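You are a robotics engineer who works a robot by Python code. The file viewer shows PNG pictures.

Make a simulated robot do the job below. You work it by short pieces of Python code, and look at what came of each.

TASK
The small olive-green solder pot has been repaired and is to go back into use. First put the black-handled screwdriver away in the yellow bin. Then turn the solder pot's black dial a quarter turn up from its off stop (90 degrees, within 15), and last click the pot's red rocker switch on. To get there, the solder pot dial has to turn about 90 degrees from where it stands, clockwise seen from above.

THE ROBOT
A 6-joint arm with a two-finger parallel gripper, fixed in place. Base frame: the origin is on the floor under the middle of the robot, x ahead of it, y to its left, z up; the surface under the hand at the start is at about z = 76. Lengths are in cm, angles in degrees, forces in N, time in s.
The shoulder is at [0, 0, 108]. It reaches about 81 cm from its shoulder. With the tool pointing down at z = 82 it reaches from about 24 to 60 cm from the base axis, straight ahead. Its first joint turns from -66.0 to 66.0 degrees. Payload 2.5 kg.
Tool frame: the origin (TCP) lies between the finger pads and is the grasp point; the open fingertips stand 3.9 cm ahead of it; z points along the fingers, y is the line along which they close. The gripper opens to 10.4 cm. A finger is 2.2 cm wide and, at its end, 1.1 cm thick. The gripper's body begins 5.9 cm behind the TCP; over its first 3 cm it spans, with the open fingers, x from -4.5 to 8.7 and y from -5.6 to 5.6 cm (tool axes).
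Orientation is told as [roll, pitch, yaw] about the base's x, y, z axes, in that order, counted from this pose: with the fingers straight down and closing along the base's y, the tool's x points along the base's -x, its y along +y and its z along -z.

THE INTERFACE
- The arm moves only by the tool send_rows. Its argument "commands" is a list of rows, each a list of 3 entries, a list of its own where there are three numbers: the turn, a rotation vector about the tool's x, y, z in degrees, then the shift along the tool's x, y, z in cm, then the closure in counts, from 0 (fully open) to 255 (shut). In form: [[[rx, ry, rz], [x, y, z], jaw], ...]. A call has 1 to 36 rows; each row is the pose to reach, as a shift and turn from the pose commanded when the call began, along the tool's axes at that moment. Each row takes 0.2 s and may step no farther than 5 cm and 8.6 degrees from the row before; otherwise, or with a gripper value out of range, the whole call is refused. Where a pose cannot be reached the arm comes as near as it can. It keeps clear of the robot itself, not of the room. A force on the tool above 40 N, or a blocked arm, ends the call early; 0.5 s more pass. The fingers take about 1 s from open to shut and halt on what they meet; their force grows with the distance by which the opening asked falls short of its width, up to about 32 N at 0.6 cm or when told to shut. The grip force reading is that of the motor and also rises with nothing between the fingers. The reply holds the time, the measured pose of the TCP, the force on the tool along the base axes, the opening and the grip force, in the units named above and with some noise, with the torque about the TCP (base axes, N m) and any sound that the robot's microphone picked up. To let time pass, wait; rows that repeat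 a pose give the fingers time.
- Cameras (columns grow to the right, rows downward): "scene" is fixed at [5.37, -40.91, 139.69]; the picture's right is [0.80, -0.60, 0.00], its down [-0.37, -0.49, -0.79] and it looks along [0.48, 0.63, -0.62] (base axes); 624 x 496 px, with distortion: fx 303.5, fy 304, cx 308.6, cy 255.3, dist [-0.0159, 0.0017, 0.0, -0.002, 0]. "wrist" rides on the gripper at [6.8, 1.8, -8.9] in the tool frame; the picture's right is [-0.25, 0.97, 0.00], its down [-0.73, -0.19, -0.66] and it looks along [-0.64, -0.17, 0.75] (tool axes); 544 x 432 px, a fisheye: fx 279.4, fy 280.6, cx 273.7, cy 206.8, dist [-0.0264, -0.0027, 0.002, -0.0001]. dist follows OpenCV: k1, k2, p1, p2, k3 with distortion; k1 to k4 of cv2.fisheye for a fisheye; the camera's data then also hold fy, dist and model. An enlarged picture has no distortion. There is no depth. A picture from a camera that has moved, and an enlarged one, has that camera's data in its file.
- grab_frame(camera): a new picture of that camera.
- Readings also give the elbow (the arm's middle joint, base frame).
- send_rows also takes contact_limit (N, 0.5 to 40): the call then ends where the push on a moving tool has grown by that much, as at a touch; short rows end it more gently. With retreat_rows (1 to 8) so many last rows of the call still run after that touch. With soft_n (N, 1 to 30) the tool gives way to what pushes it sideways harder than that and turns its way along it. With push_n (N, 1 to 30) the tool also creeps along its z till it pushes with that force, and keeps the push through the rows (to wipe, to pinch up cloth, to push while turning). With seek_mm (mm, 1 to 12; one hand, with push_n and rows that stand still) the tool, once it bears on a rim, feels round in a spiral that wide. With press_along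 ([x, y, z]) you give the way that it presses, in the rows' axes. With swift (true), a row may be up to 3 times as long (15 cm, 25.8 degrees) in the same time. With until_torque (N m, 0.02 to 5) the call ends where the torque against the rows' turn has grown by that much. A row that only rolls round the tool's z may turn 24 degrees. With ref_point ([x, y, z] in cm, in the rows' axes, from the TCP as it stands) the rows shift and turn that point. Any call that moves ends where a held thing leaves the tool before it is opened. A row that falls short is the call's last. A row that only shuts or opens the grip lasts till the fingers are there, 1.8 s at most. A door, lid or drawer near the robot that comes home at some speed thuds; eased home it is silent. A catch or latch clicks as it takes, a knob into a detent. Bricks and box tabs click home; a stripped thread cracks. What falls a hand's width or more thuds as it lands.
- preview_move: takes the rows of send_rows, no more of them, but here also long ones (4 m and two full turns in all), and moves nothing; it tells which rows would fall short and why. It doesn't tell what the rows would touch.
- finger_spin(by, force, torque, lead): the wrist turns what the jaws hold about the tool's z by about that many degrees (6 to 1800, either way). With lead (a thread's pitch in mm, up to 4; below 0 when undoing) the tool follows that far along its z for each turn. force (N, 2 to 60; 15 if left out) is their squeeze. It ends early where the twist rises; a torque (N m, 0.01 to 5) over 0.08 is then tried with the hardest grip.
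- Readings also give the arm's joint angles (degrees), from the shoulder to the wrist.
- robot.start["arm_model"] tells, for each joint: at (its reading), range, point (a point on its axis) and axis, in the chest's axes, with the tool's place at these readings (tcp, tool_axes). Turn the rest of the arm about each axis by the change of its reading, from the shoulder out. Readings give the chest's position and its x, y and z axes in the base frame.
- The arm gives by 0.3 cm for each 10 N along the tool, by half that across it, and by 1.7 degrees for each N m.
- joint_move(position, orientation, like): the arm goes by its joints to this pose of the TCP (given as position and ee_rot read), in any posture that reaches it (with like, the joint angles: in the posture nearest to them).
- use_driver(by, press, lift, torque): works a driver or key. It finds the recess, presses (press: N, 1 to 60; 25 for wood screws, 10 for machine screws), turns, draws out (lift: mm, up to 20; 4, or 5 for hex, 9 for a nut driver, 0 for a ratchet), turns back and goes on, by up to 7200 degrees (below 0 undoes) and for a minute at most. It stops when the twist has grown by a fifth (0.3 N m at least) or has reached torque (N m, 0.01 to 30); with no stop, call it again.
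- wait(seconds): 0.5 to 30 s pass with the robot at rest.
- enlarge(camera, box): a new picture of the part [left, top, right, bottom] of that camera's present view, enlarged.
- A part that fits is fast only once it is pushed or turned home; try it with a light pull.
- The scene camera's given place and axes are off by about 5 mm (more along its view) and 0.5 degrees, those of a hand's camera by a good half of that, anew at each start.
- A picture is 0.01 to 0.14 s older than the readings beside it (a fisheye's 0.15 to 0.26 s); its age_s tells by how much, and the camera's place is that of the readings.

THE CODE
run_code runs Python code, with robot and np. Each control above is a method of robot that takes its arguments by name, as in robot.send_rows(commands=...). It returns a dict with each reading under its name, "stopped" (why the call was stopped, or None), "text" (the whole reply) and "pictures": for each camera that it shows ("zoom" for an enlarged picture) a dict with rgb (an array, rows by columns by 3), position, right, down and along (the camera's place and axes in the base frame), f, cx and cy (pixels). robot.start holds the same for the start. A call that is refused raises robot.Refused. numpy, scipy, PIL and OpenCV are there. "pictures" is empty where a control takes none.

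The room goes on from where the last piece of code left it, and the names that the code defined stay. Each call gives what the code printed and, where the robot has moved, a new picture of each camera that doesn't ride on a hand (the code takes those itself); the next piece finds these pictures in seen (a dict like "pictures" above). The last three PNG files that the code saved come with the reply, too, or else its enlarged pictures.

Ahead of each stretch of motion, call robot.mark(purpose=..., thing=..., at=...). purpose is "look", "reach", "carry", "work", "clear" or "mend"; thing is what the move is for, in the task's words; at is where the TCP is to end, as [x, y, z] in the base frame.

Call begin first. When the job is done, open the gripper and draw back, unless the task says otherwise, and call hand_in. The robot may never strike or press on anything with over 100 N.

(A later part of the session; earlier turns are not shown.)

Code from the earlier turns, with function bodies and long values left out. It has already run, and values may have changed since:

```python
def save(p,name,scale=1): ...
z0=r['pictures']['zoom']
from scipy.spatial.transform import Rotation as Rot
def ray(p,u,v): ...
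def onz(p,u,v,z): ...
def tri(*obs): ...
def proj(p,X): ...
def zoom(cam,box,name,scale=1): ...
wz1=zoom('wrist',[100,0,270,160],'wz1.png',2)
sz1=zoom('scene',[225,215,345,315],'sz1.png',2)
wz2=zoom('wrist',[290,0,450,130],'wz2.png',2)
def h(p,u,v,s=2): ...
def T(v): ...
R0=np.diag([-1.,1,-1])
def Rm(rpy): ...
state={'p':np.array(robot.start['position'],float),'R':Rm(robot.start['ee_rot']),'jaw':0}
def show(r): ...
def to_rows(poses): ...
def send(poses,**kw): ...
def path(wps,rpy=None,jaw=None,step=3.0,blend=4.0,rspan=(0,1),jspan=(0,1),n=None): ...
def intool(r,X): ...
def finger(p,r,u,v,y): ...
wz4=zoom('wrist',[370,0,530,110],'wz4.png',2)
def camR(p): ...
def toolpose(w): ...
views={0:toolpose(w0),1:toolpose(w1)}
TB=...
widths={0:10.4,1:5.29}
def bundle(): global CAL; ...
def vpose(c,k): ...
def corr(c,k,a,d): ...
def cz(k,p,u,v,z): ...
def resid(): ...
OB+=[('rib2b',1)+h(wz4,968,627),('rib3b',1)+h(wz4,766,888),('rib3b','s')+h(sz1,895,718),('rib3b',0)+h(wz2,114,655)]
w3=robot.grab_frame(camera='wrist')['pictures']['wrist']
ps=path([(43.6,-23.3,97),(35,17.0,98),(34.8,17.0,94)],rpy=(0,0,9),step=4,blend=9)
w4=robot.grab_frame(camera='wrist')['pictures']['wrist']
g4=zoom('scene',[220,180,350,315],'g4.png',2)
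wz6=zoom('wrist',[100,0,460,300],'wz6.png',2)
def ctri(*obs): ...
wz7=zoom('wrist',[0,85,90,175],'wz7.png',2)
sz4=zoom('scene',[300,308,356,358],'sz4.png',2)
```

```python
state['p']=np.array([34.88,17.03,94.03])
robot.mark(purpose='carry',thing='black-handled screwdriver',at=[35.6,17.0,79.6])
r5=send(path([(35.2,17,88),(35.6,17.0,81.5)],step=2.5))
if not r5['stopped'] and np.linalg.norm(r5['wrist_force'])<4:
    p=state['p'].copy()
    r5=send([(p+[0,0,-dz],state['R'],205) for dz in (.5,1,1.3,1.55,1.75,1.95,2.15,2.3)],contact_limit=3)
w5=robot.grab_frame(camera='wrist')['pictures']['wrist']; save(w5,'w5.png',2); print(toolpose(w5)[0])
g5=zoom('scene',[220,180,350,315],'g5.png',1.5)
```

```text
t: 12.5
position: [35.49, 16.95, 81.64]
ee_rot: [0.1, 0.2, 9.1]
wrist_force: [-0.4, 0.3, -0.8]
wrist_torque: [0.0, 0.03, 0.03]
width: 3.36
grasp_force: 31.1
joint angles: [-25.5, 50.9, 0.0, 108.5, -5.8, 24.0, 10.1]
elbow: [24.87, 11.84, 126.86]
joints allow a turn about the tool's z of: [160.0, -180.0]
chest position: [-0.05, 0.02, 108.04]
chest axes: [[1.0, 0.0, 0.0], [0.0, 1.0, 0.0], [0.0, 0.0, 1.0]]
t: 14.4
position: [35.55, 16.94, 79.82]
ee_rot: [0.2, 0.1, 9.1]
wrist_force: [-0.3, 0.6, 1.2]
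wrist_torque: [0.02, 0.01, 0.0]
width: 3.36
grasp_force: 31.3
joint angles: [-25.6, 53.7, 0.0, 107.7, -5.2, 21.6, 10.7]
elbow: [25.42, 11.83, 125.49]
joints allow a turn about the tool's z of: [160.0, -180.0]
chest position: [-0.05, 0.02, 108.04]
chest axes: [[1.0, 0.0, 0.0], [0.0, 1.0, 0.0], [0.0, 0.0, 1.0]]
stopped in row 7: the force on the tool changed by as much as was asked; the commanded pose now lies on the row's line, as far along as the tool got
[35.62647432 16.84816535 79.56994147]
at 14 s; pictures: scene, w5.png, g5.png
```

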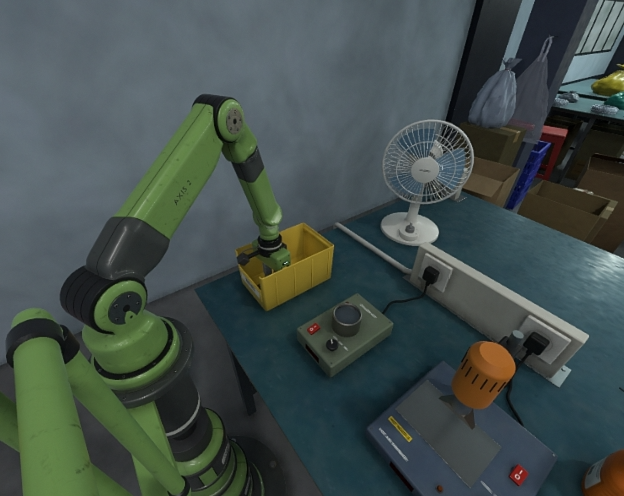

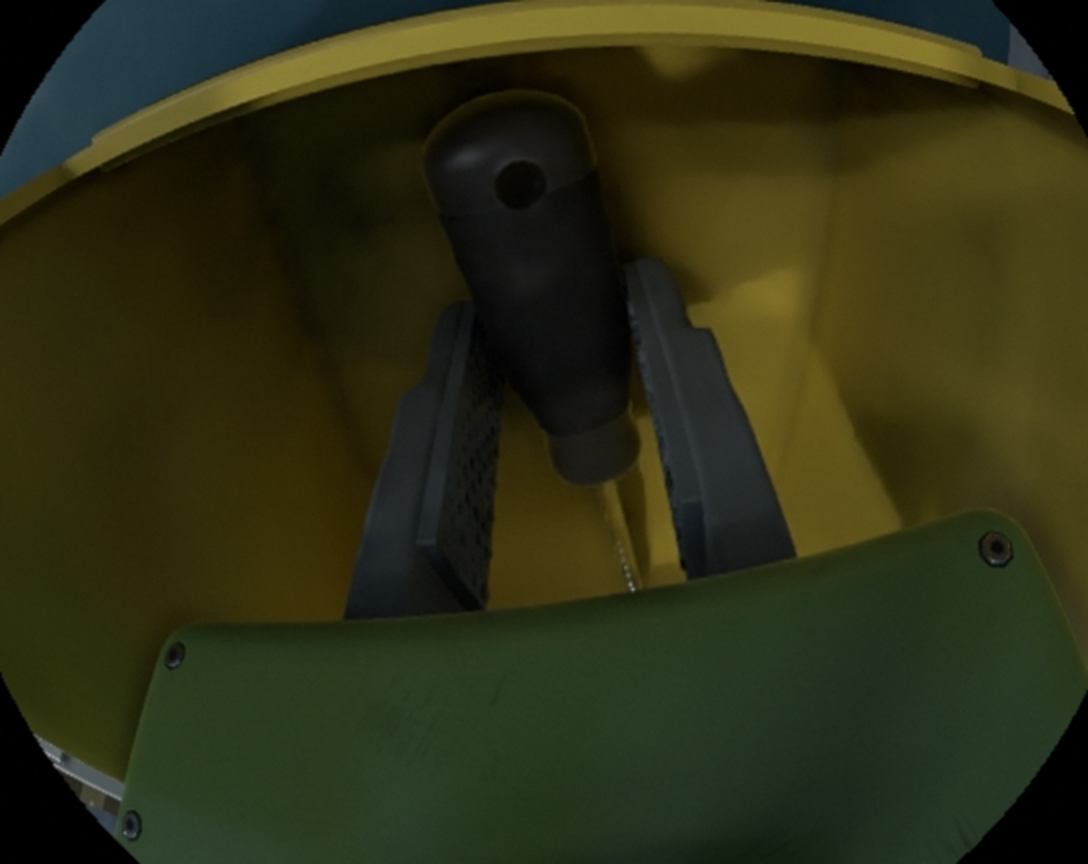

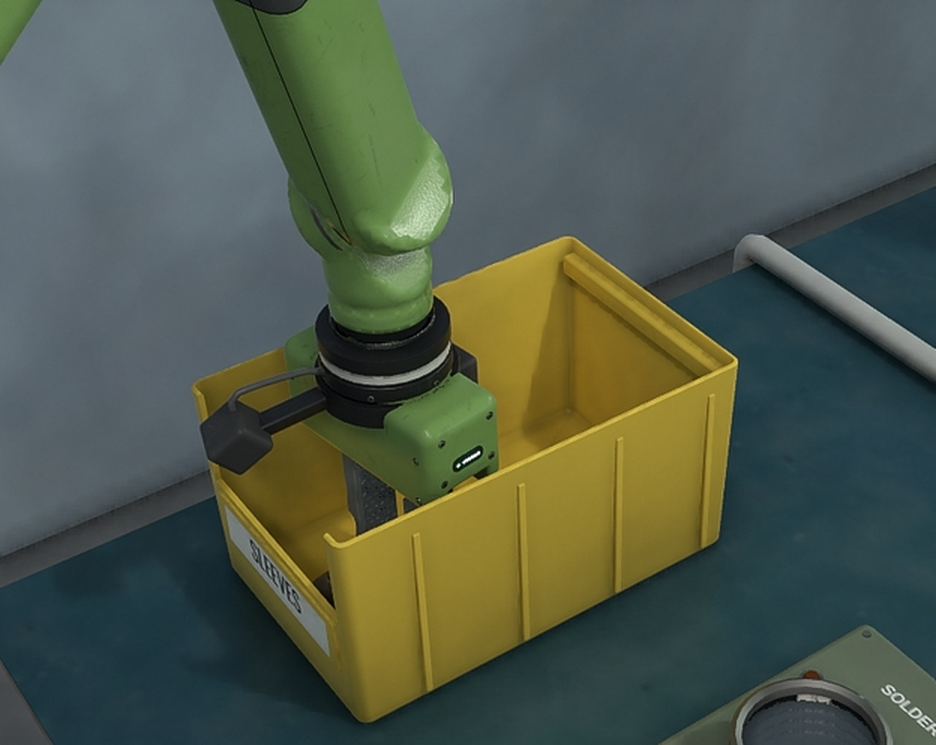

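```python
OB=[o for o in OB if not(o[1]=='s' and o[0] in('O','I','ptr_in','ptr_out','screwFL'))]
OB+=[('O','s')+h(sz4,296,421),('I','s')+h(sz4,364,368),('ptr_in','s')+h(sz4,708,704),('ptr_out','s')+h(sz4,690,620),('screwFL','s')+h(sz4,77,402),
('O',4)+h(wz7,778,584),('I',4)+h(wz7,809,639),('ptr_in',4)+h(wz7,457,680),('ptr_out',4)+h(wz7,528,700),('screwFL',4)+h(wz7,845,472),('screwFR',4)+h(wz7,304,532),
('binFR',4)+h(wz6,186,368),('binFR','s')+h(g4,450,729),('binFL',4)+h(wz6,834,293),('binFL','s')+h(g4,258,517)]
TB+=[('bR',4,'s')+h(g4,510,334),('bR2',4,'s')+h(g4,504,267),('bL',4,'s')+h(g4,330,226),('f4Rn',4,'w')+h(wz6,443,644),('f4Ln',4,'w')+h(wz6,587,609)]
widths[4]=3.36
bundle()
def circ(P):
    P=np.array(P)[:,:2]; A=np.c_[2*P,np.ones(len(P))]; s=np.linalg.lstsq(A,(P**2).sum(1),rcond=None)[0]; r=np.sqrt(s[2]+s[0]**2+s[1]**2); return s[:2].round(2),round(r,2),np.std(np.linalg.norm(P-s[:2],axis=1)).round(3)
for z in (82.1,82.25,82.4):
    print(z,circ([cz('s',sz4,u,v,z) for u,v in [(581,725),(832,735),(706,616),(708,847),(615,650),(795,652),(620,812),(795,815)]]),
    circ([cz(0,wz1,u,v,z) for u,v in [(471,412),(506,368),(571,440),(536,484),(553,391),(488,460)]]),
    circ([cz(1,wz4,u,v,z) for u,v in [(402,228),(447,295),(246,450),(292,519),(300,299),(395,445)]]),
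    circ([cz(4,wz7,u,v,z) for u,v in [(373,630),(423,594),(577,700),(528,736),(520,625),(430,705)]]))
print('crucible',ctri(('s',z0,520,292),(0,wz1,695,657)),circ([cz(0,wz1,u,v,84.8) for u,v in [(585,635),(668,537),(806,680),(720,777),(770,585),(620,730)]]))
print('rocker',ctri(('s',sz4,378,293),(4,wz7,868,678),(1,wz4,732,406)),ctri(('s',sz4,461,374),(4,wz7,800,681),(1,wz4,634,420)),ctri(('s',sz4,290,508),(4,wz7,722,541),(1,wz4,722,166)),ctri(('s',sz4,206,424),(4,wz7,800,534),(1,wz4,831,142)))
```

```text
cost 17.260675495947797 354
w [ 0.2  -0.36 -0.06 -0.33 -0.36 -0.02]
s [-0.32  0.18 -0.25 -0.58  0.17  0.54]
   0 [ 0.04 -0.01 -0.05  0.03 -0.01 -0.01]
   1 [-0.01 -0.01  0.02 -0.   -0.01  0.03]
   4 [-0.02  0.02  0.02 -0.02  0.   -0.02]
fz {0: np.float64(3.9015301884048053), 1: np.float64(3.0137735991559524), 4: np.float64(2.5547472575167998)}
fx 1.05
fdy 0.1
b [ 2.48  4.7  -6.9  -9.34]
   I [33.49 -5.45 81.66]
   O [32.48 -5.46 81.44]
   binBL [52.18 24.96 87.78]
   binBR [51.73  9.85 88.3 ]
   binFL [28.44 24.21 88.25]
   binFR [28.37  9.86 88.24]
   bin_in [51.26 23.96 76.15]
   blueBL [ 51.31 -28.86  79.39]
   blueFL [ 28.78 -28.83  79.35]
   hole [ 39.49 -24.05  78.87]
   led [ 30.98 -42.11  79.38]
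   plateBL [ 45.03 -29.16  79.5 ]
   plateBR [ 45.04 -45.12  79.33]
   plateFL [ 35.08 -29.15  79.44]
   plateFR [ 34.96 -45.1   79.25]
   ptr_in [ 33.3  -11.94  82.63]
   ptr_out [ 33.82 -11.    82.6 ]
   rib1 [32.34  9.59 87.06]
   rib1b [32.34  9.64 76.36]
   rib2 [38.14  9.59 87.07]
   rib2b [38.27  9.63 76.51]
   rib3 [44.02  9.52 87.12]
   rib3b [44.08  9.65 76.47]
   rib4 [49.97  9.57 87.01]
   screwBL [49.33 -3.3  80.77]
   screwBR [ 49.33 -14.75  80.69]
   screwFL [30.84 -3.24 80.78]
   screwFR [ 30.82 -14.71  80.71]
   tip [ 58.04 -21.4   76.6 ]
   tipb [ 57.05 -21.52  76.32]
82.1 (array([ 33.3 , -11.89]), np.float64(1.46), np.float64(0.043)) (array([ 33.24, -12.03]), np.float64(1.45), np.float64(0.049)) (array([ 33.23, -11.96]), np.float64(1.47), np.float64(0.018)) (array([ 33.27, -12.05]), np.float64(1.62), np.float64(0.147))
82.25 (array([ 33.23, -11.97]), np.float64(1.45), np.float64(0.043)) (array([ 33.25, -11.97]), np.float64(1.45), np.float64(0.049)) (array([ 33.26, -12.04]), np.float64(1.45), np.float64(0.024)) (array([ 33.23, -11.84]), np.float64(1.61), np.float64(0.149))
82.4 (array([ 33.16, -12.04]), np.float64(1.45), np.float64(0.042)) (array([ 33.26, -11.91]), np.float64(1.44), np.float64(0.05)) (array([ 33.29, -12.13]), np.float64(1.44), np.float64(0.022)) (array([ 33.19, -11.63]), np.float64(1.6), np.float64(0.146))
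crucible (array([39.94, -8.97, 84.97]), [0.1, 0.1]) (array([40.1 , -9.03]), np.float64(3.47), np.float64(0.054))
rocker (array([34.29, -4.7 , 81.81]), [0.05, 0.03, 0.04]) (array([34.26, -6.25, 81.75]), [0.06, 0.02, 0.05]) (array([31.72, -6.22, 81.16]), [0.07, 0.03, 0.05]) (array([31.71, -4.63, 81.13]), [0.03, 0.01, 0.04])
at 14 s; pictures: none, as the robot has not moved
```

```python
state.update(p=np.array([35.58,16.93,79.7]),R=Rm((0,0,9)))
robot.mark(purpose='clear',thing='black-handled screwdriver',at=[35.5,17,93])
ps=[(state['p'],state['R'],148)]
j=state['jaw']; state['jaw']=148
ps+=path([(35.4,16.95,93.5)],step=4)
r6=send(ps)
w6=robot.grab_frame(camera='wrist')['pictures']['wrist']; save(w6,'w6.png',1.5)
if not r6['stopped']:
    ps=path([(35,12,96.5),(33.25,-11.97,95),(33.25,-11.97,88.5)],rpy=(0,0,60),jaw=152,step=4,blend=6,rspan=(0.05,.95))
    print(len(ps),robot.preview_move(commands=to_rows(ps))['text'])
    robot.mark(purpose='reach',thing="solder pot's black dial",at=[33.25,-11.97,83.85])
    r7=send(ps)
    w7=robot.grab_frame(camera='wrist')['pictures']['wrist']; save(w7,'w7.png',2); views[7]=toolpose(w7); print(views[7][0])
    wz8=zoom('wrist',[200,70,350,210],'wz8.png',2)
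```

```text
t: 16.7
position: [35.4, 17.03, 93.52]
ee_rot: [0.2, 0.0, 9.1]
wrist_force: [0.9, -0.8, 0.6]
wrist_torque: [-0.03, 0.0, 0.0]
width: 4.37
grasp_force: 0.0
joint angles: [-25.6, 33.5, 0.0, 108.5, -11.3, 44.2, 4.8]
elbow: [18.74, 8.85, 133.92]
joints allow a turn about the tool's z of: [160.0, -170.0]
chest position: [-0.05, 0.02, 108.04]
chest axes: [[1.0, 0.0, 0.0], [0.0, 1.0, 0.0], [0.0, 0.0, 1.0]]
13 every row is in reach
t: 19.6
position: [33.25, -11.87, 88.5]
ee_rot: [0.0, -0.2, 60.0]
wrist_force: [0.7, 0.0, 0.7]
wrist_torque: [0.02, 0.0, -0.04]
width: 4.37
grasp_force: 0.0
joint angles: [20.0, 36.5, 0.0, 119.6, -6.4, 27.8, -87.6]
elbow: [20.44, -7.7, 132.97]
joints allow a turn about the tool's z of: [260.0, -80.0]
chest position: [-0.05, 0.02, 108.04]
chest axes: [[1.0, 0.0, 0.0], [0.0, 1.0, 0.0], [0.0, 0.0, 1.0]]
[ 33.36109929 -12.00298637  88.32154278]
at 20 s; pictures: scene, w6.png, w7.png, wz8.png
```

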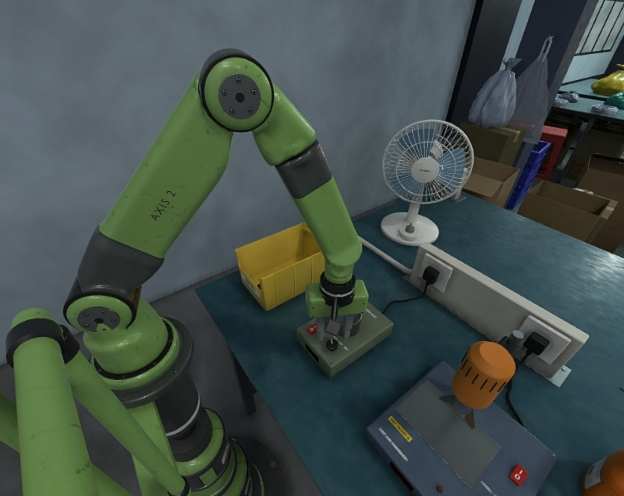

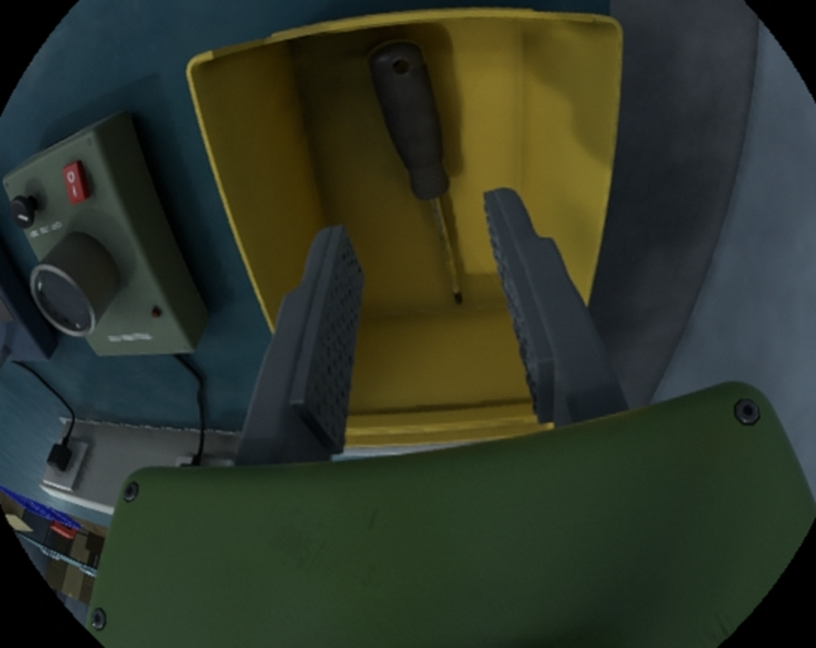

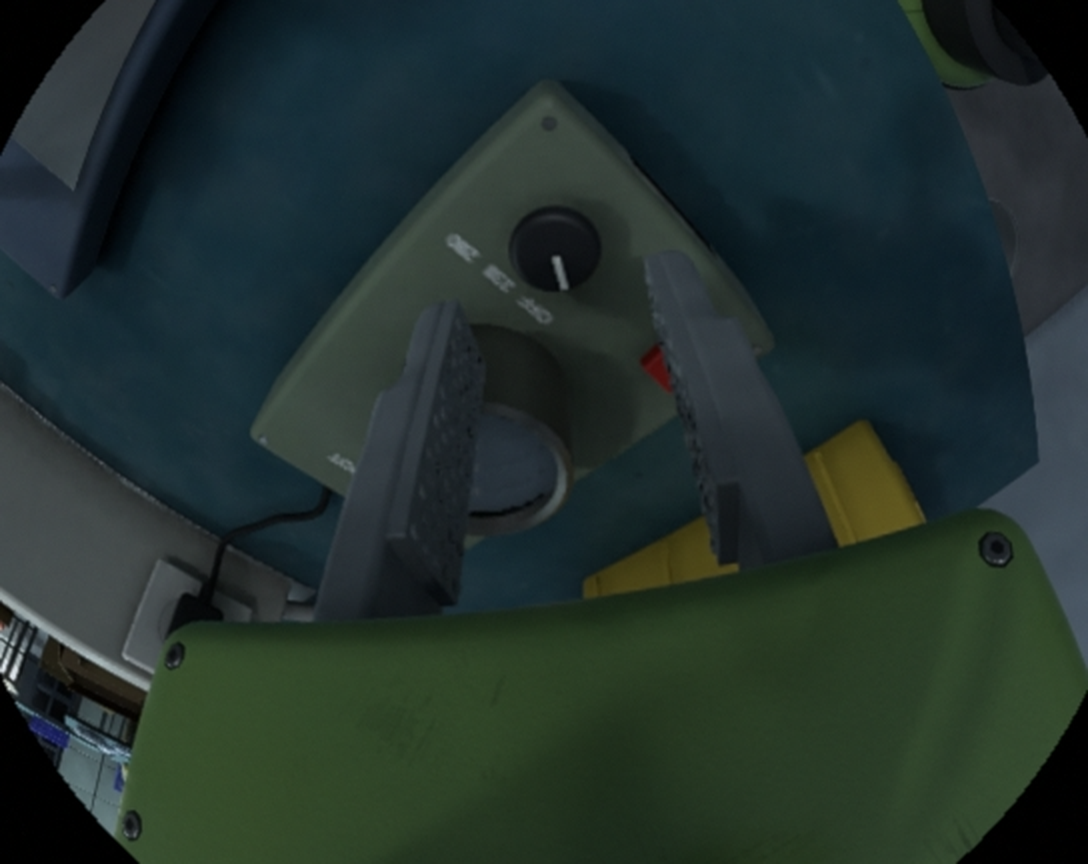

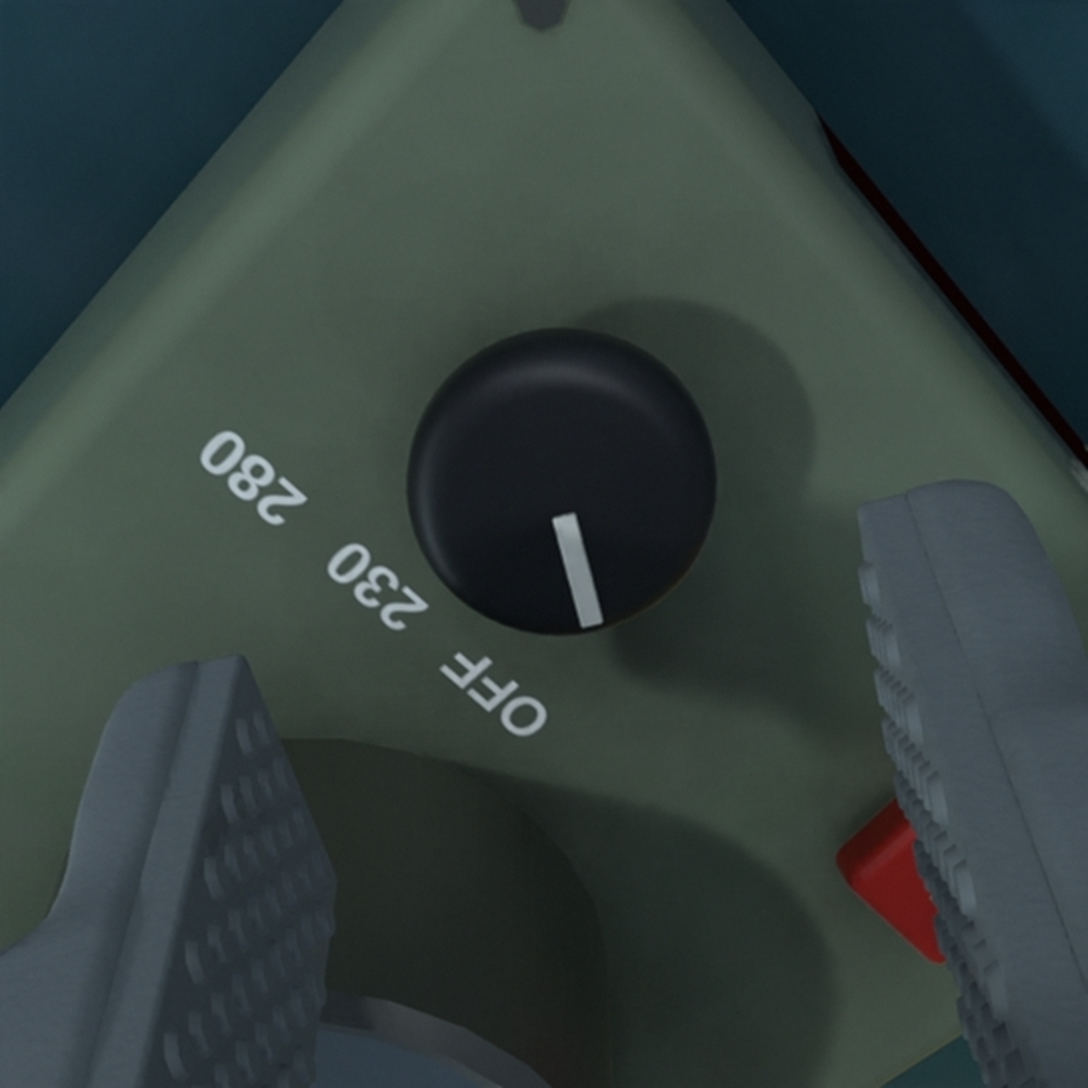

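```python
def avgpose(n=8):
    T=[toolpose(robot.grab_frame(camera='wrist')['pictures']['wrist']) for _ in range(n)]
    P=np.array([t[0] for t in T]); print('pose',P.mean(0).round(2),P.std(0).round(2),Rot.from_matrix(T[0][1]@R0).as_euler('xyz',degrees=True).round(2)); return P.mean(0)
avgpose(3)
print(circ([cz(7,wz8,u,v,82.25) for u,v in [(407,482),(717,482),(560,327),(562,635),(452,372),(671,372),(453,591),(671,591)]]))
a,b=cz(7,wz8,564,516,82.62),cz(7,wz8,592,626,82.62); print(a,b,np.degrees(np.arctan2(*(b-a)[[1,0]])))
print(cz(7,w7,549,123,80.73))
```

```text
pose [ 33.36 -12.    88.32] [0. 0. 0.] [ 0.17 -0.14 60.06]
(array([ 33.22, -12.16]), np.float64(1.4), np.float64(0.024))
[ 33.26 -12.11  82.62] [ 33.82 -11.16  82.62] 59.48176932112465
[ 30.87 -14.84  80.73]
at 20 s; pictures: none, as the robot has not moved
```

```python
robot.mark(purpose='reach',thing="solder pot's black dial",at=[33.17,-12.07,83.85])
r8=send(path([(33.17,-12.07,83.9)],step=1.5))
if not r8['stopped'] and np.linalg.norm(r8['wrist_force'])<3:
    r8=send([(state['p'],state['R'],199)])
w8=robot.grab_frame(camera='wrist')['pictures']['wrist']; views[8]=toolpose(w8); print(views[8][0])
wz9=zoom('wrist',[200,90,350,230],'wz9.png',2)
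sz5=zoom('scene',[295,295,375,375],'sz5.png',2)
```

```text
t: 21.1
position: [33.02, -12.01, 83.82]
ee_rot: [-0.1, -0.1, 60.0]
wrist_force: [-0.2, 1.1, 0.8]
wrist_torque: [-0.01, 0.02, -0.01]
width: 4.37
grasp_force: 0.1
joint angles: [20.0, 44.0, 0.0, 119.5, -3.9, 19.0, -85.7]
elbow: [23.54, -8.54, 129.96]
joints allow a turn about the tool's z of: [260.0, -90.0]
chest position: [-0.05, 0.02, 108.04]
chest axes: [[1.0, 0.0, 0.0], [0.0, 1.0, 0.0], [0.0, 0.0, 1.0]]
t: 22.6
position: [33.09, -11.99, 83.89]
ee_rot: [-0.2, 0.1, 60.0]
wrist_force: [1.7, -2.0, -0.1]
mean force: [1.51, -1.3, -0.06]
wrist_torque: [-0.03, 0.0, 0.03]
width: 2.81
grasp_force: 19.4
joint angles: [19.7, 44.0, 0.0, 119.4, -5.7, 19.0, -83.7]
elbow: [23.5, -8.41, 130.08]
joints allow a turn about the tool's z of: [260.0, -90.0]
chest position: [-0.05, 0.01, 108.04]
chest axes: [[1.0, 0.0, 0.0], [0.0, 1.0, 0.0001], [0.0, -0.0001, 1.0]]
[ 33.19645323 -11.99205142  83.89025166]
at 23 s; pictures: scene, wz9.png, sz5.png
```

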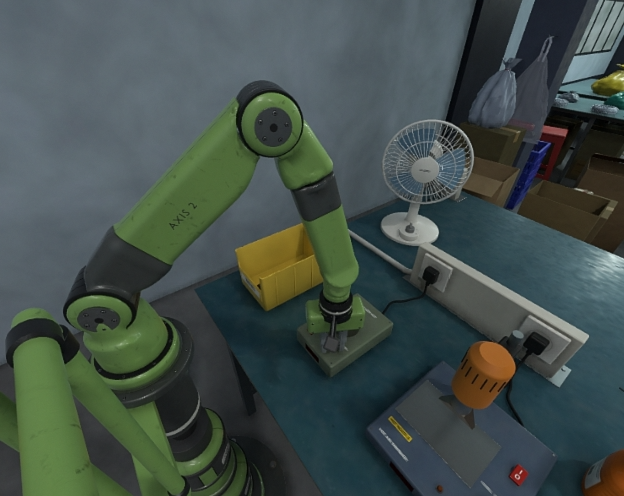

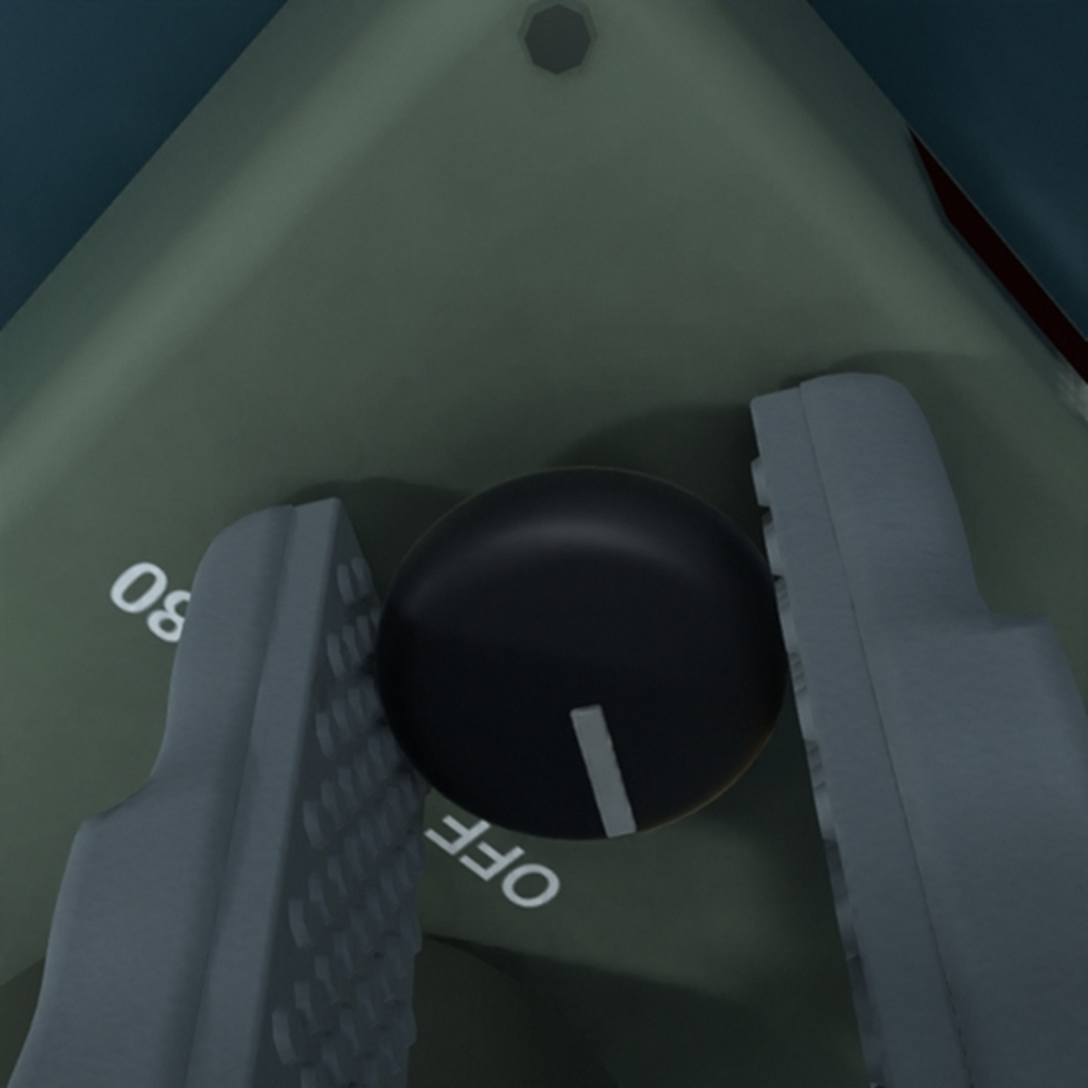

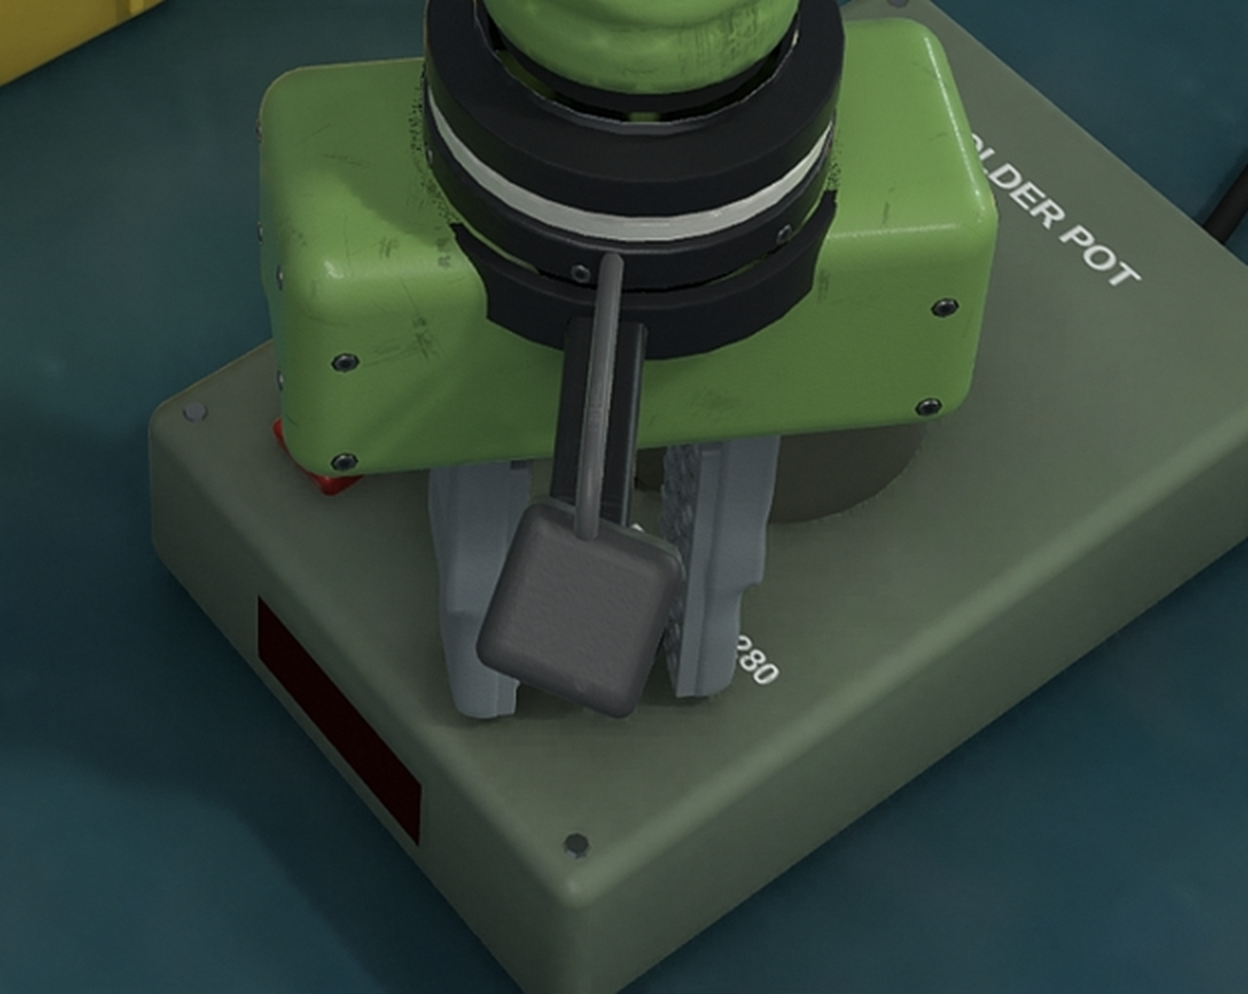

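```python
print(circ([cz(8,wz9,u,v,82.25) for u,v in [(377,655),(787,655),(585,466),(580,839),(437,522),(727,520),(437,785),(727,785)]]))
ps=path([state['p']+[0.03,-0.02,0]],rpy=(0,0,-30),n=17)
print(robot.preview_move(commands=to_rows(ps))['text'])
robot.mark(purpose='work',thing="solder pot's black dial",at=[33.2,-12.09,83.9])
r9=send(ps,until_torque=0.4)
w9=robot.grab_frame(camera='wrist')['pictures']['wrist']; views[9]=toolpose(w9); print(views[9][0])
wz10=zoom('wrist',[200,90,350,230],'wz10.png',2)
save(w9,'w9.png',2)
```

```text
(array([ 33.3 , -11.86]), np.float64(1.49), np.float64(0.045))
every row is in reach
t: 26.4
position: [33.09, -11.97, 83.9]
ee_rot: [-0.2, -0.2, -30.1]
wrist_force: [-0.4, -1.1, 0.7]
wrist_torque: [-0.01, 0.0, -0.02]
width: 2.81
grasp_force: 19.6
joint angles: [19.8, 44.0, 0.0, 119.4, -5.4, 19.1, 6.1]
elbow: [23.5, -8.41, 130.08]
joints allow a turn about the tool's z of: [170.0, -180.0]
chest position: [-0.05, 0.02, 108.04]
chest axes: [[1.0, 0.0, 0.0], [0.0, 1.0, 0.0], [0.0, 0.0, 1.0]]
[ 33.14587609 -12.0046644   83.84270656]
at 26 s; pictures: scene, wz10.png, w9.png
```

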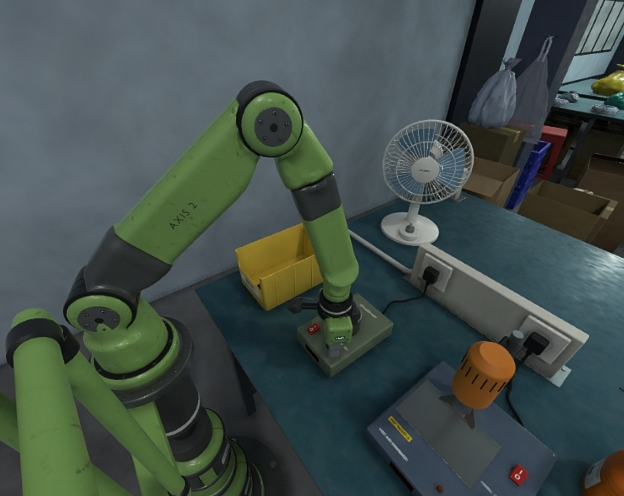

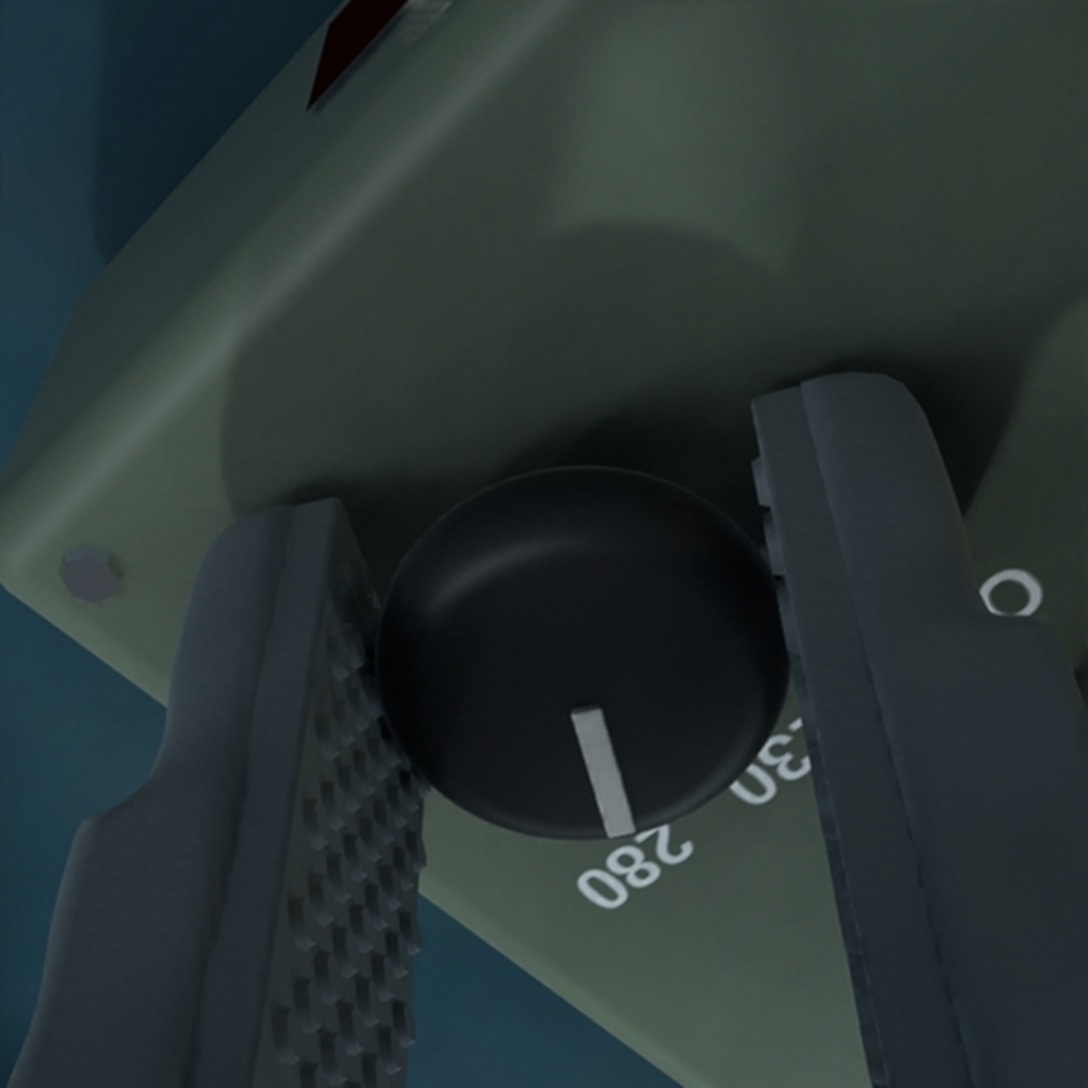

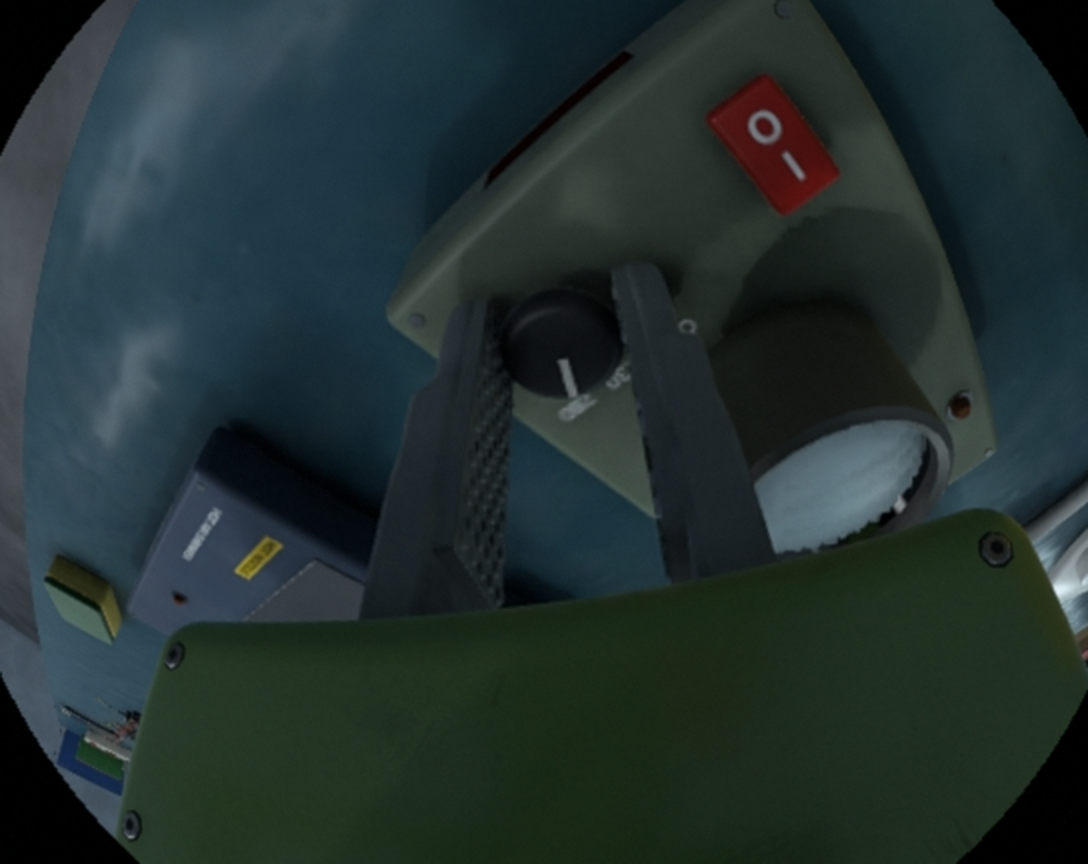

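```python
robot.mark(purpose='clear',thing="solder pot's black dial",at=[33.2,-12.09,87.5])
r10=send([(state['p'],state['R'],163)])
robot.mark(purpose='reach',thing="pot's red rocker switch",at=[34.7,-5.5,85.2])
ps=path([(33.2,-12.09,89),(34.7,-5.5,89),(34.7,-5.5,85.2)],rpy=(0,0,0),jaw=255,step=2.2,blend=2.2,rspan=(.2,.9),jspan=(.3,.7))
r10=send(ps)
w10=robot.grab_frame(camera='wrist')['pictures']['wrist']; views[10]=toolpose(w10); print(views[10][0])
wz11=zoom('wrist',[200,80,350,220],'wz11.png',2)
sz6=zoom('scene',[295,300,365,365],'sz6.png',2)
save(w10,'w10.png',2)
```

```text
t: 26.9
position: [33.09, -11.97, 83.9]
ee_rot: [-0.2, -0.2, -30.1]
wrist_force: [0.6, 0.3, -0.1]
mean force: [-0.08, 0.23, -0.03]
wrist_torque: [0.04, -0.03, -0.01]
width: 3.74
grasp_force: 0.2
joint angles: [19.8, 44.0, 0.0, 119.4, -5.4, 19.1, 6.1]
elbow: [23.5, -8.41, 130.08]
joints allow a turn about the tool's z of: [170.0, -180.0]
chest position: [-0.05, 0.02, 108.04]
chest axes: [[1.0, 0.0, 0.0], [0.0, 1.0, 0.0], [0.0, 0.0, 1.0]]
t: 29.3
position: [34.69, -5.33, 85.1]
ee_rot: [0.0, 0.0, 0.1]
wrist_force: [0.5, 0.1, -0.4]
wrist_torque: [0.02, -0.01, -0.02]
width: 0.01
grasp_force: 29.1
joint angles: [8.8, 41.7, 0.0, 120.0, -5.4, 21.1, -14.1]
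elbow: [23.54, -3.6, 130.69]
joints allow a turn about the tool's z of: [180.0, -160.0]
chest position: [-0.05, 0.02, 108.04]
chest axes: [[1.0, 0.0, 0.0], [0.0, 1.0, 0.0], [0.0, 0.0, 1.0]]
[34.61494761 -5.49039199 85.14658413]
at 29 s; pictures: scene, wz11.png, sz6.png, w10.png
```

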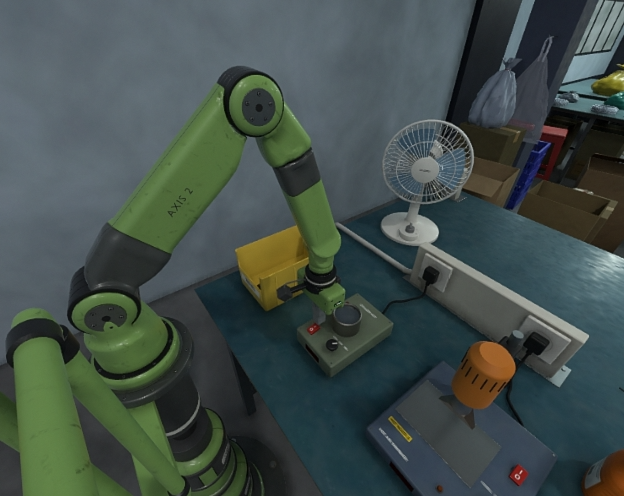

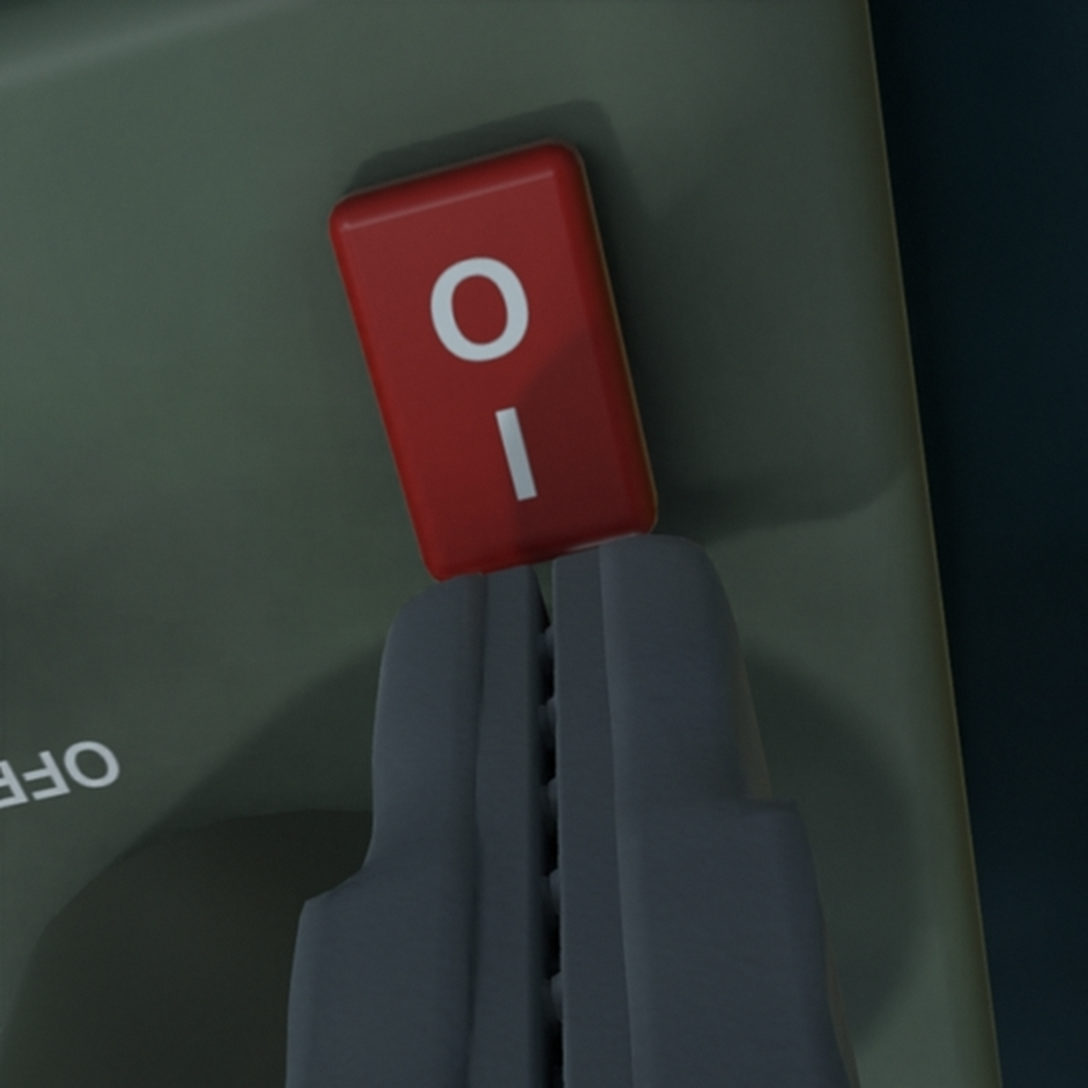

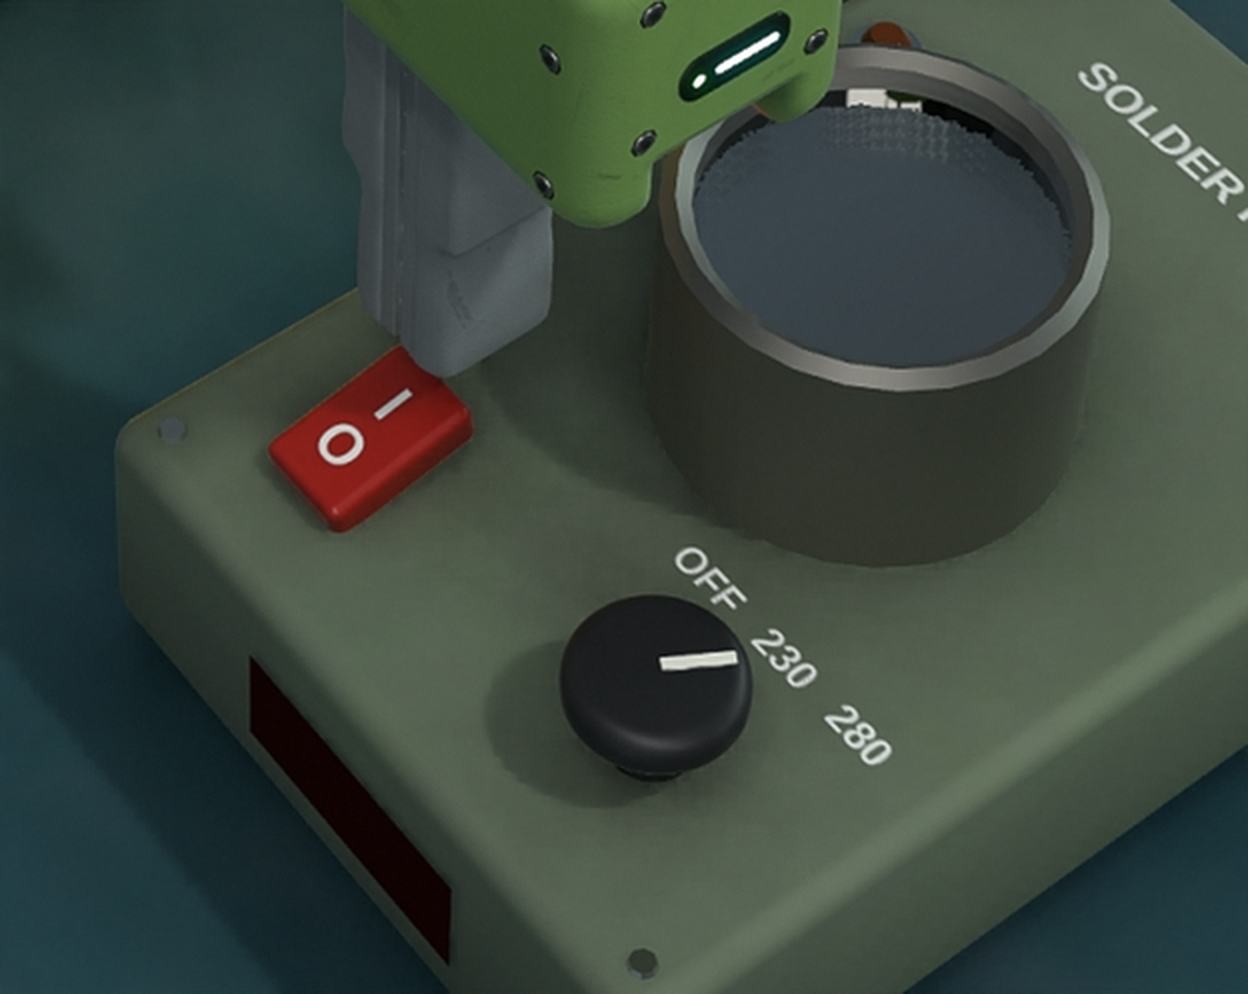

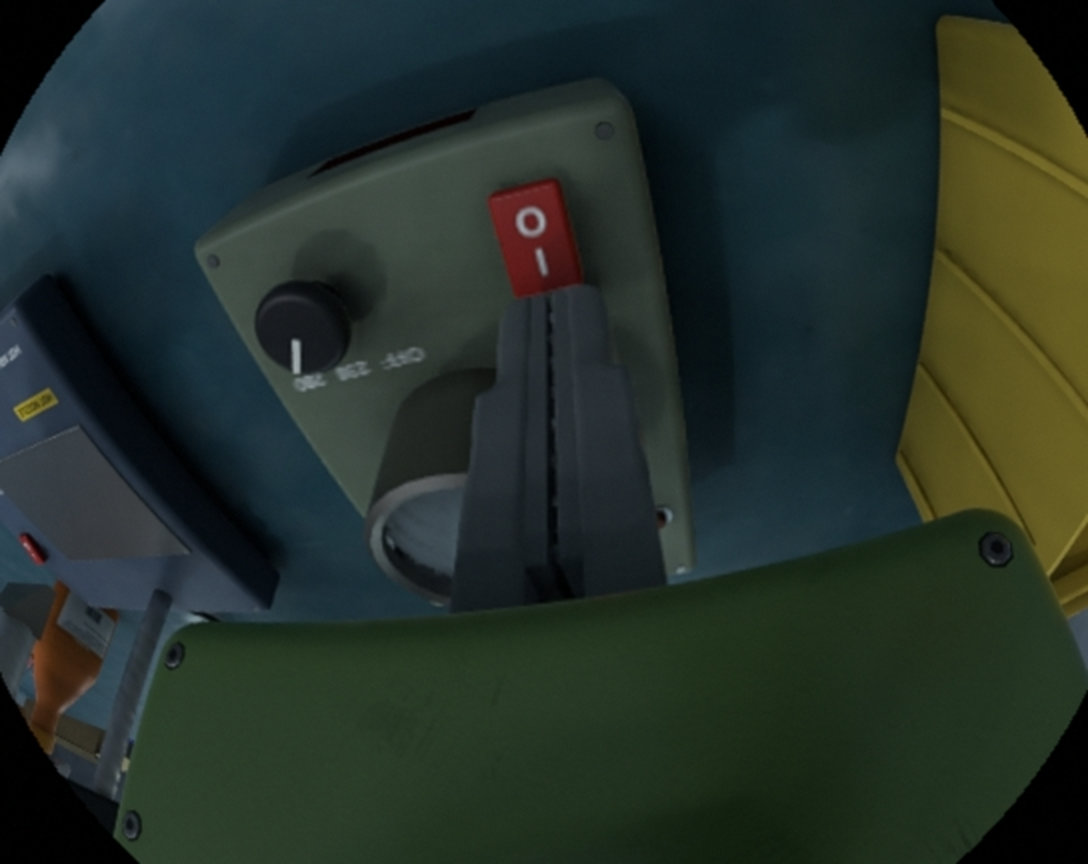

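```python
a,b=cz('s',sz6,661,664,82.62),cz('s',sz6,737,657,82.62); print(a,b,np.degrees(np.arctan2(*(b-a)[[1,0]])))
a,b=cz('s',sz4,708,704,82.62),cz('s',sz4,690,620,82.62); print(a,b,np.degrees(np.arctan2(*(b-a)[[1,0]])))
print('tip edge',ctri((10,wz11,542,562),('s',sz6,396,337)))
print('I',ctri((10,wz11,517,454),('s',sz6,393,404)),'O',ctri((10,wz11,479,309),('s',sz6,341,444)))
```

```text
[ 33.29 -11.95  82.62] [ 34.25 -12.51  82.62] -30.256437163529263
[ 33.28 -11.91  82.62] [ 33.83 -10.94  82.62] 60.4463163676927
tip edge (array([33.45, -5.45, 83.35]), [0.01, 0.01])
I (array([33.31, -5.58, 81.98]), [0.01, 0.01]) O (array([32.31, -5.59, 81.79]), [0.01, 0.01])
at 29 s; pictures: none, as the robot has not moved
```

```python
robot.mark(purpose='work',thing="pot's red rocker switch",at=[34.8,-5.53,83.0])
r11=send([(np.array([34.8,-5.53,z]),state['R'],255) for z in (84.75,84.3,84.0,83.75,83.55,83.35,83.2,83.05,82.9,82.75)],contact_limit=8)
wz12=zoom('wrist',[200,80,350,220],'wz12.png',1.5)
sz7=zoom('scene',[295,295,375,370],'sz7.png',2)
```

```text
t: 31.3
position: [34.84, -5.35, 83.78]
ee_rot: [0.0, 0.0, 0.0]
wrist_force: [0.4, 0.4, -0.2]
wrist_torque: [-0.02, -0.02, 0.01]
width: 0.01
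grasp_force: 26.3
joint angles: [8.8, 44.3, 0.0, 119.5, -4.8, 18.8, -13.5]
elbow: [24.74, -3.88, 129.79]
joints allow a turn about the tool's z of: [180.0, -160.0]
chest position: [-0.05, 0.02, 108.04]
chest axes: [[1.0, 0.0, 0.0], [0.0, 1.0, 0.0], [0.0, 0.0, 1.0]]
heard: click
stopped in row 7: the force on the tool changed by as much as was asked; the commanded pose now lies on the row's line, as far along as the tool got
at 31 s; pictures: scene, wz12.png, sz7.png
```

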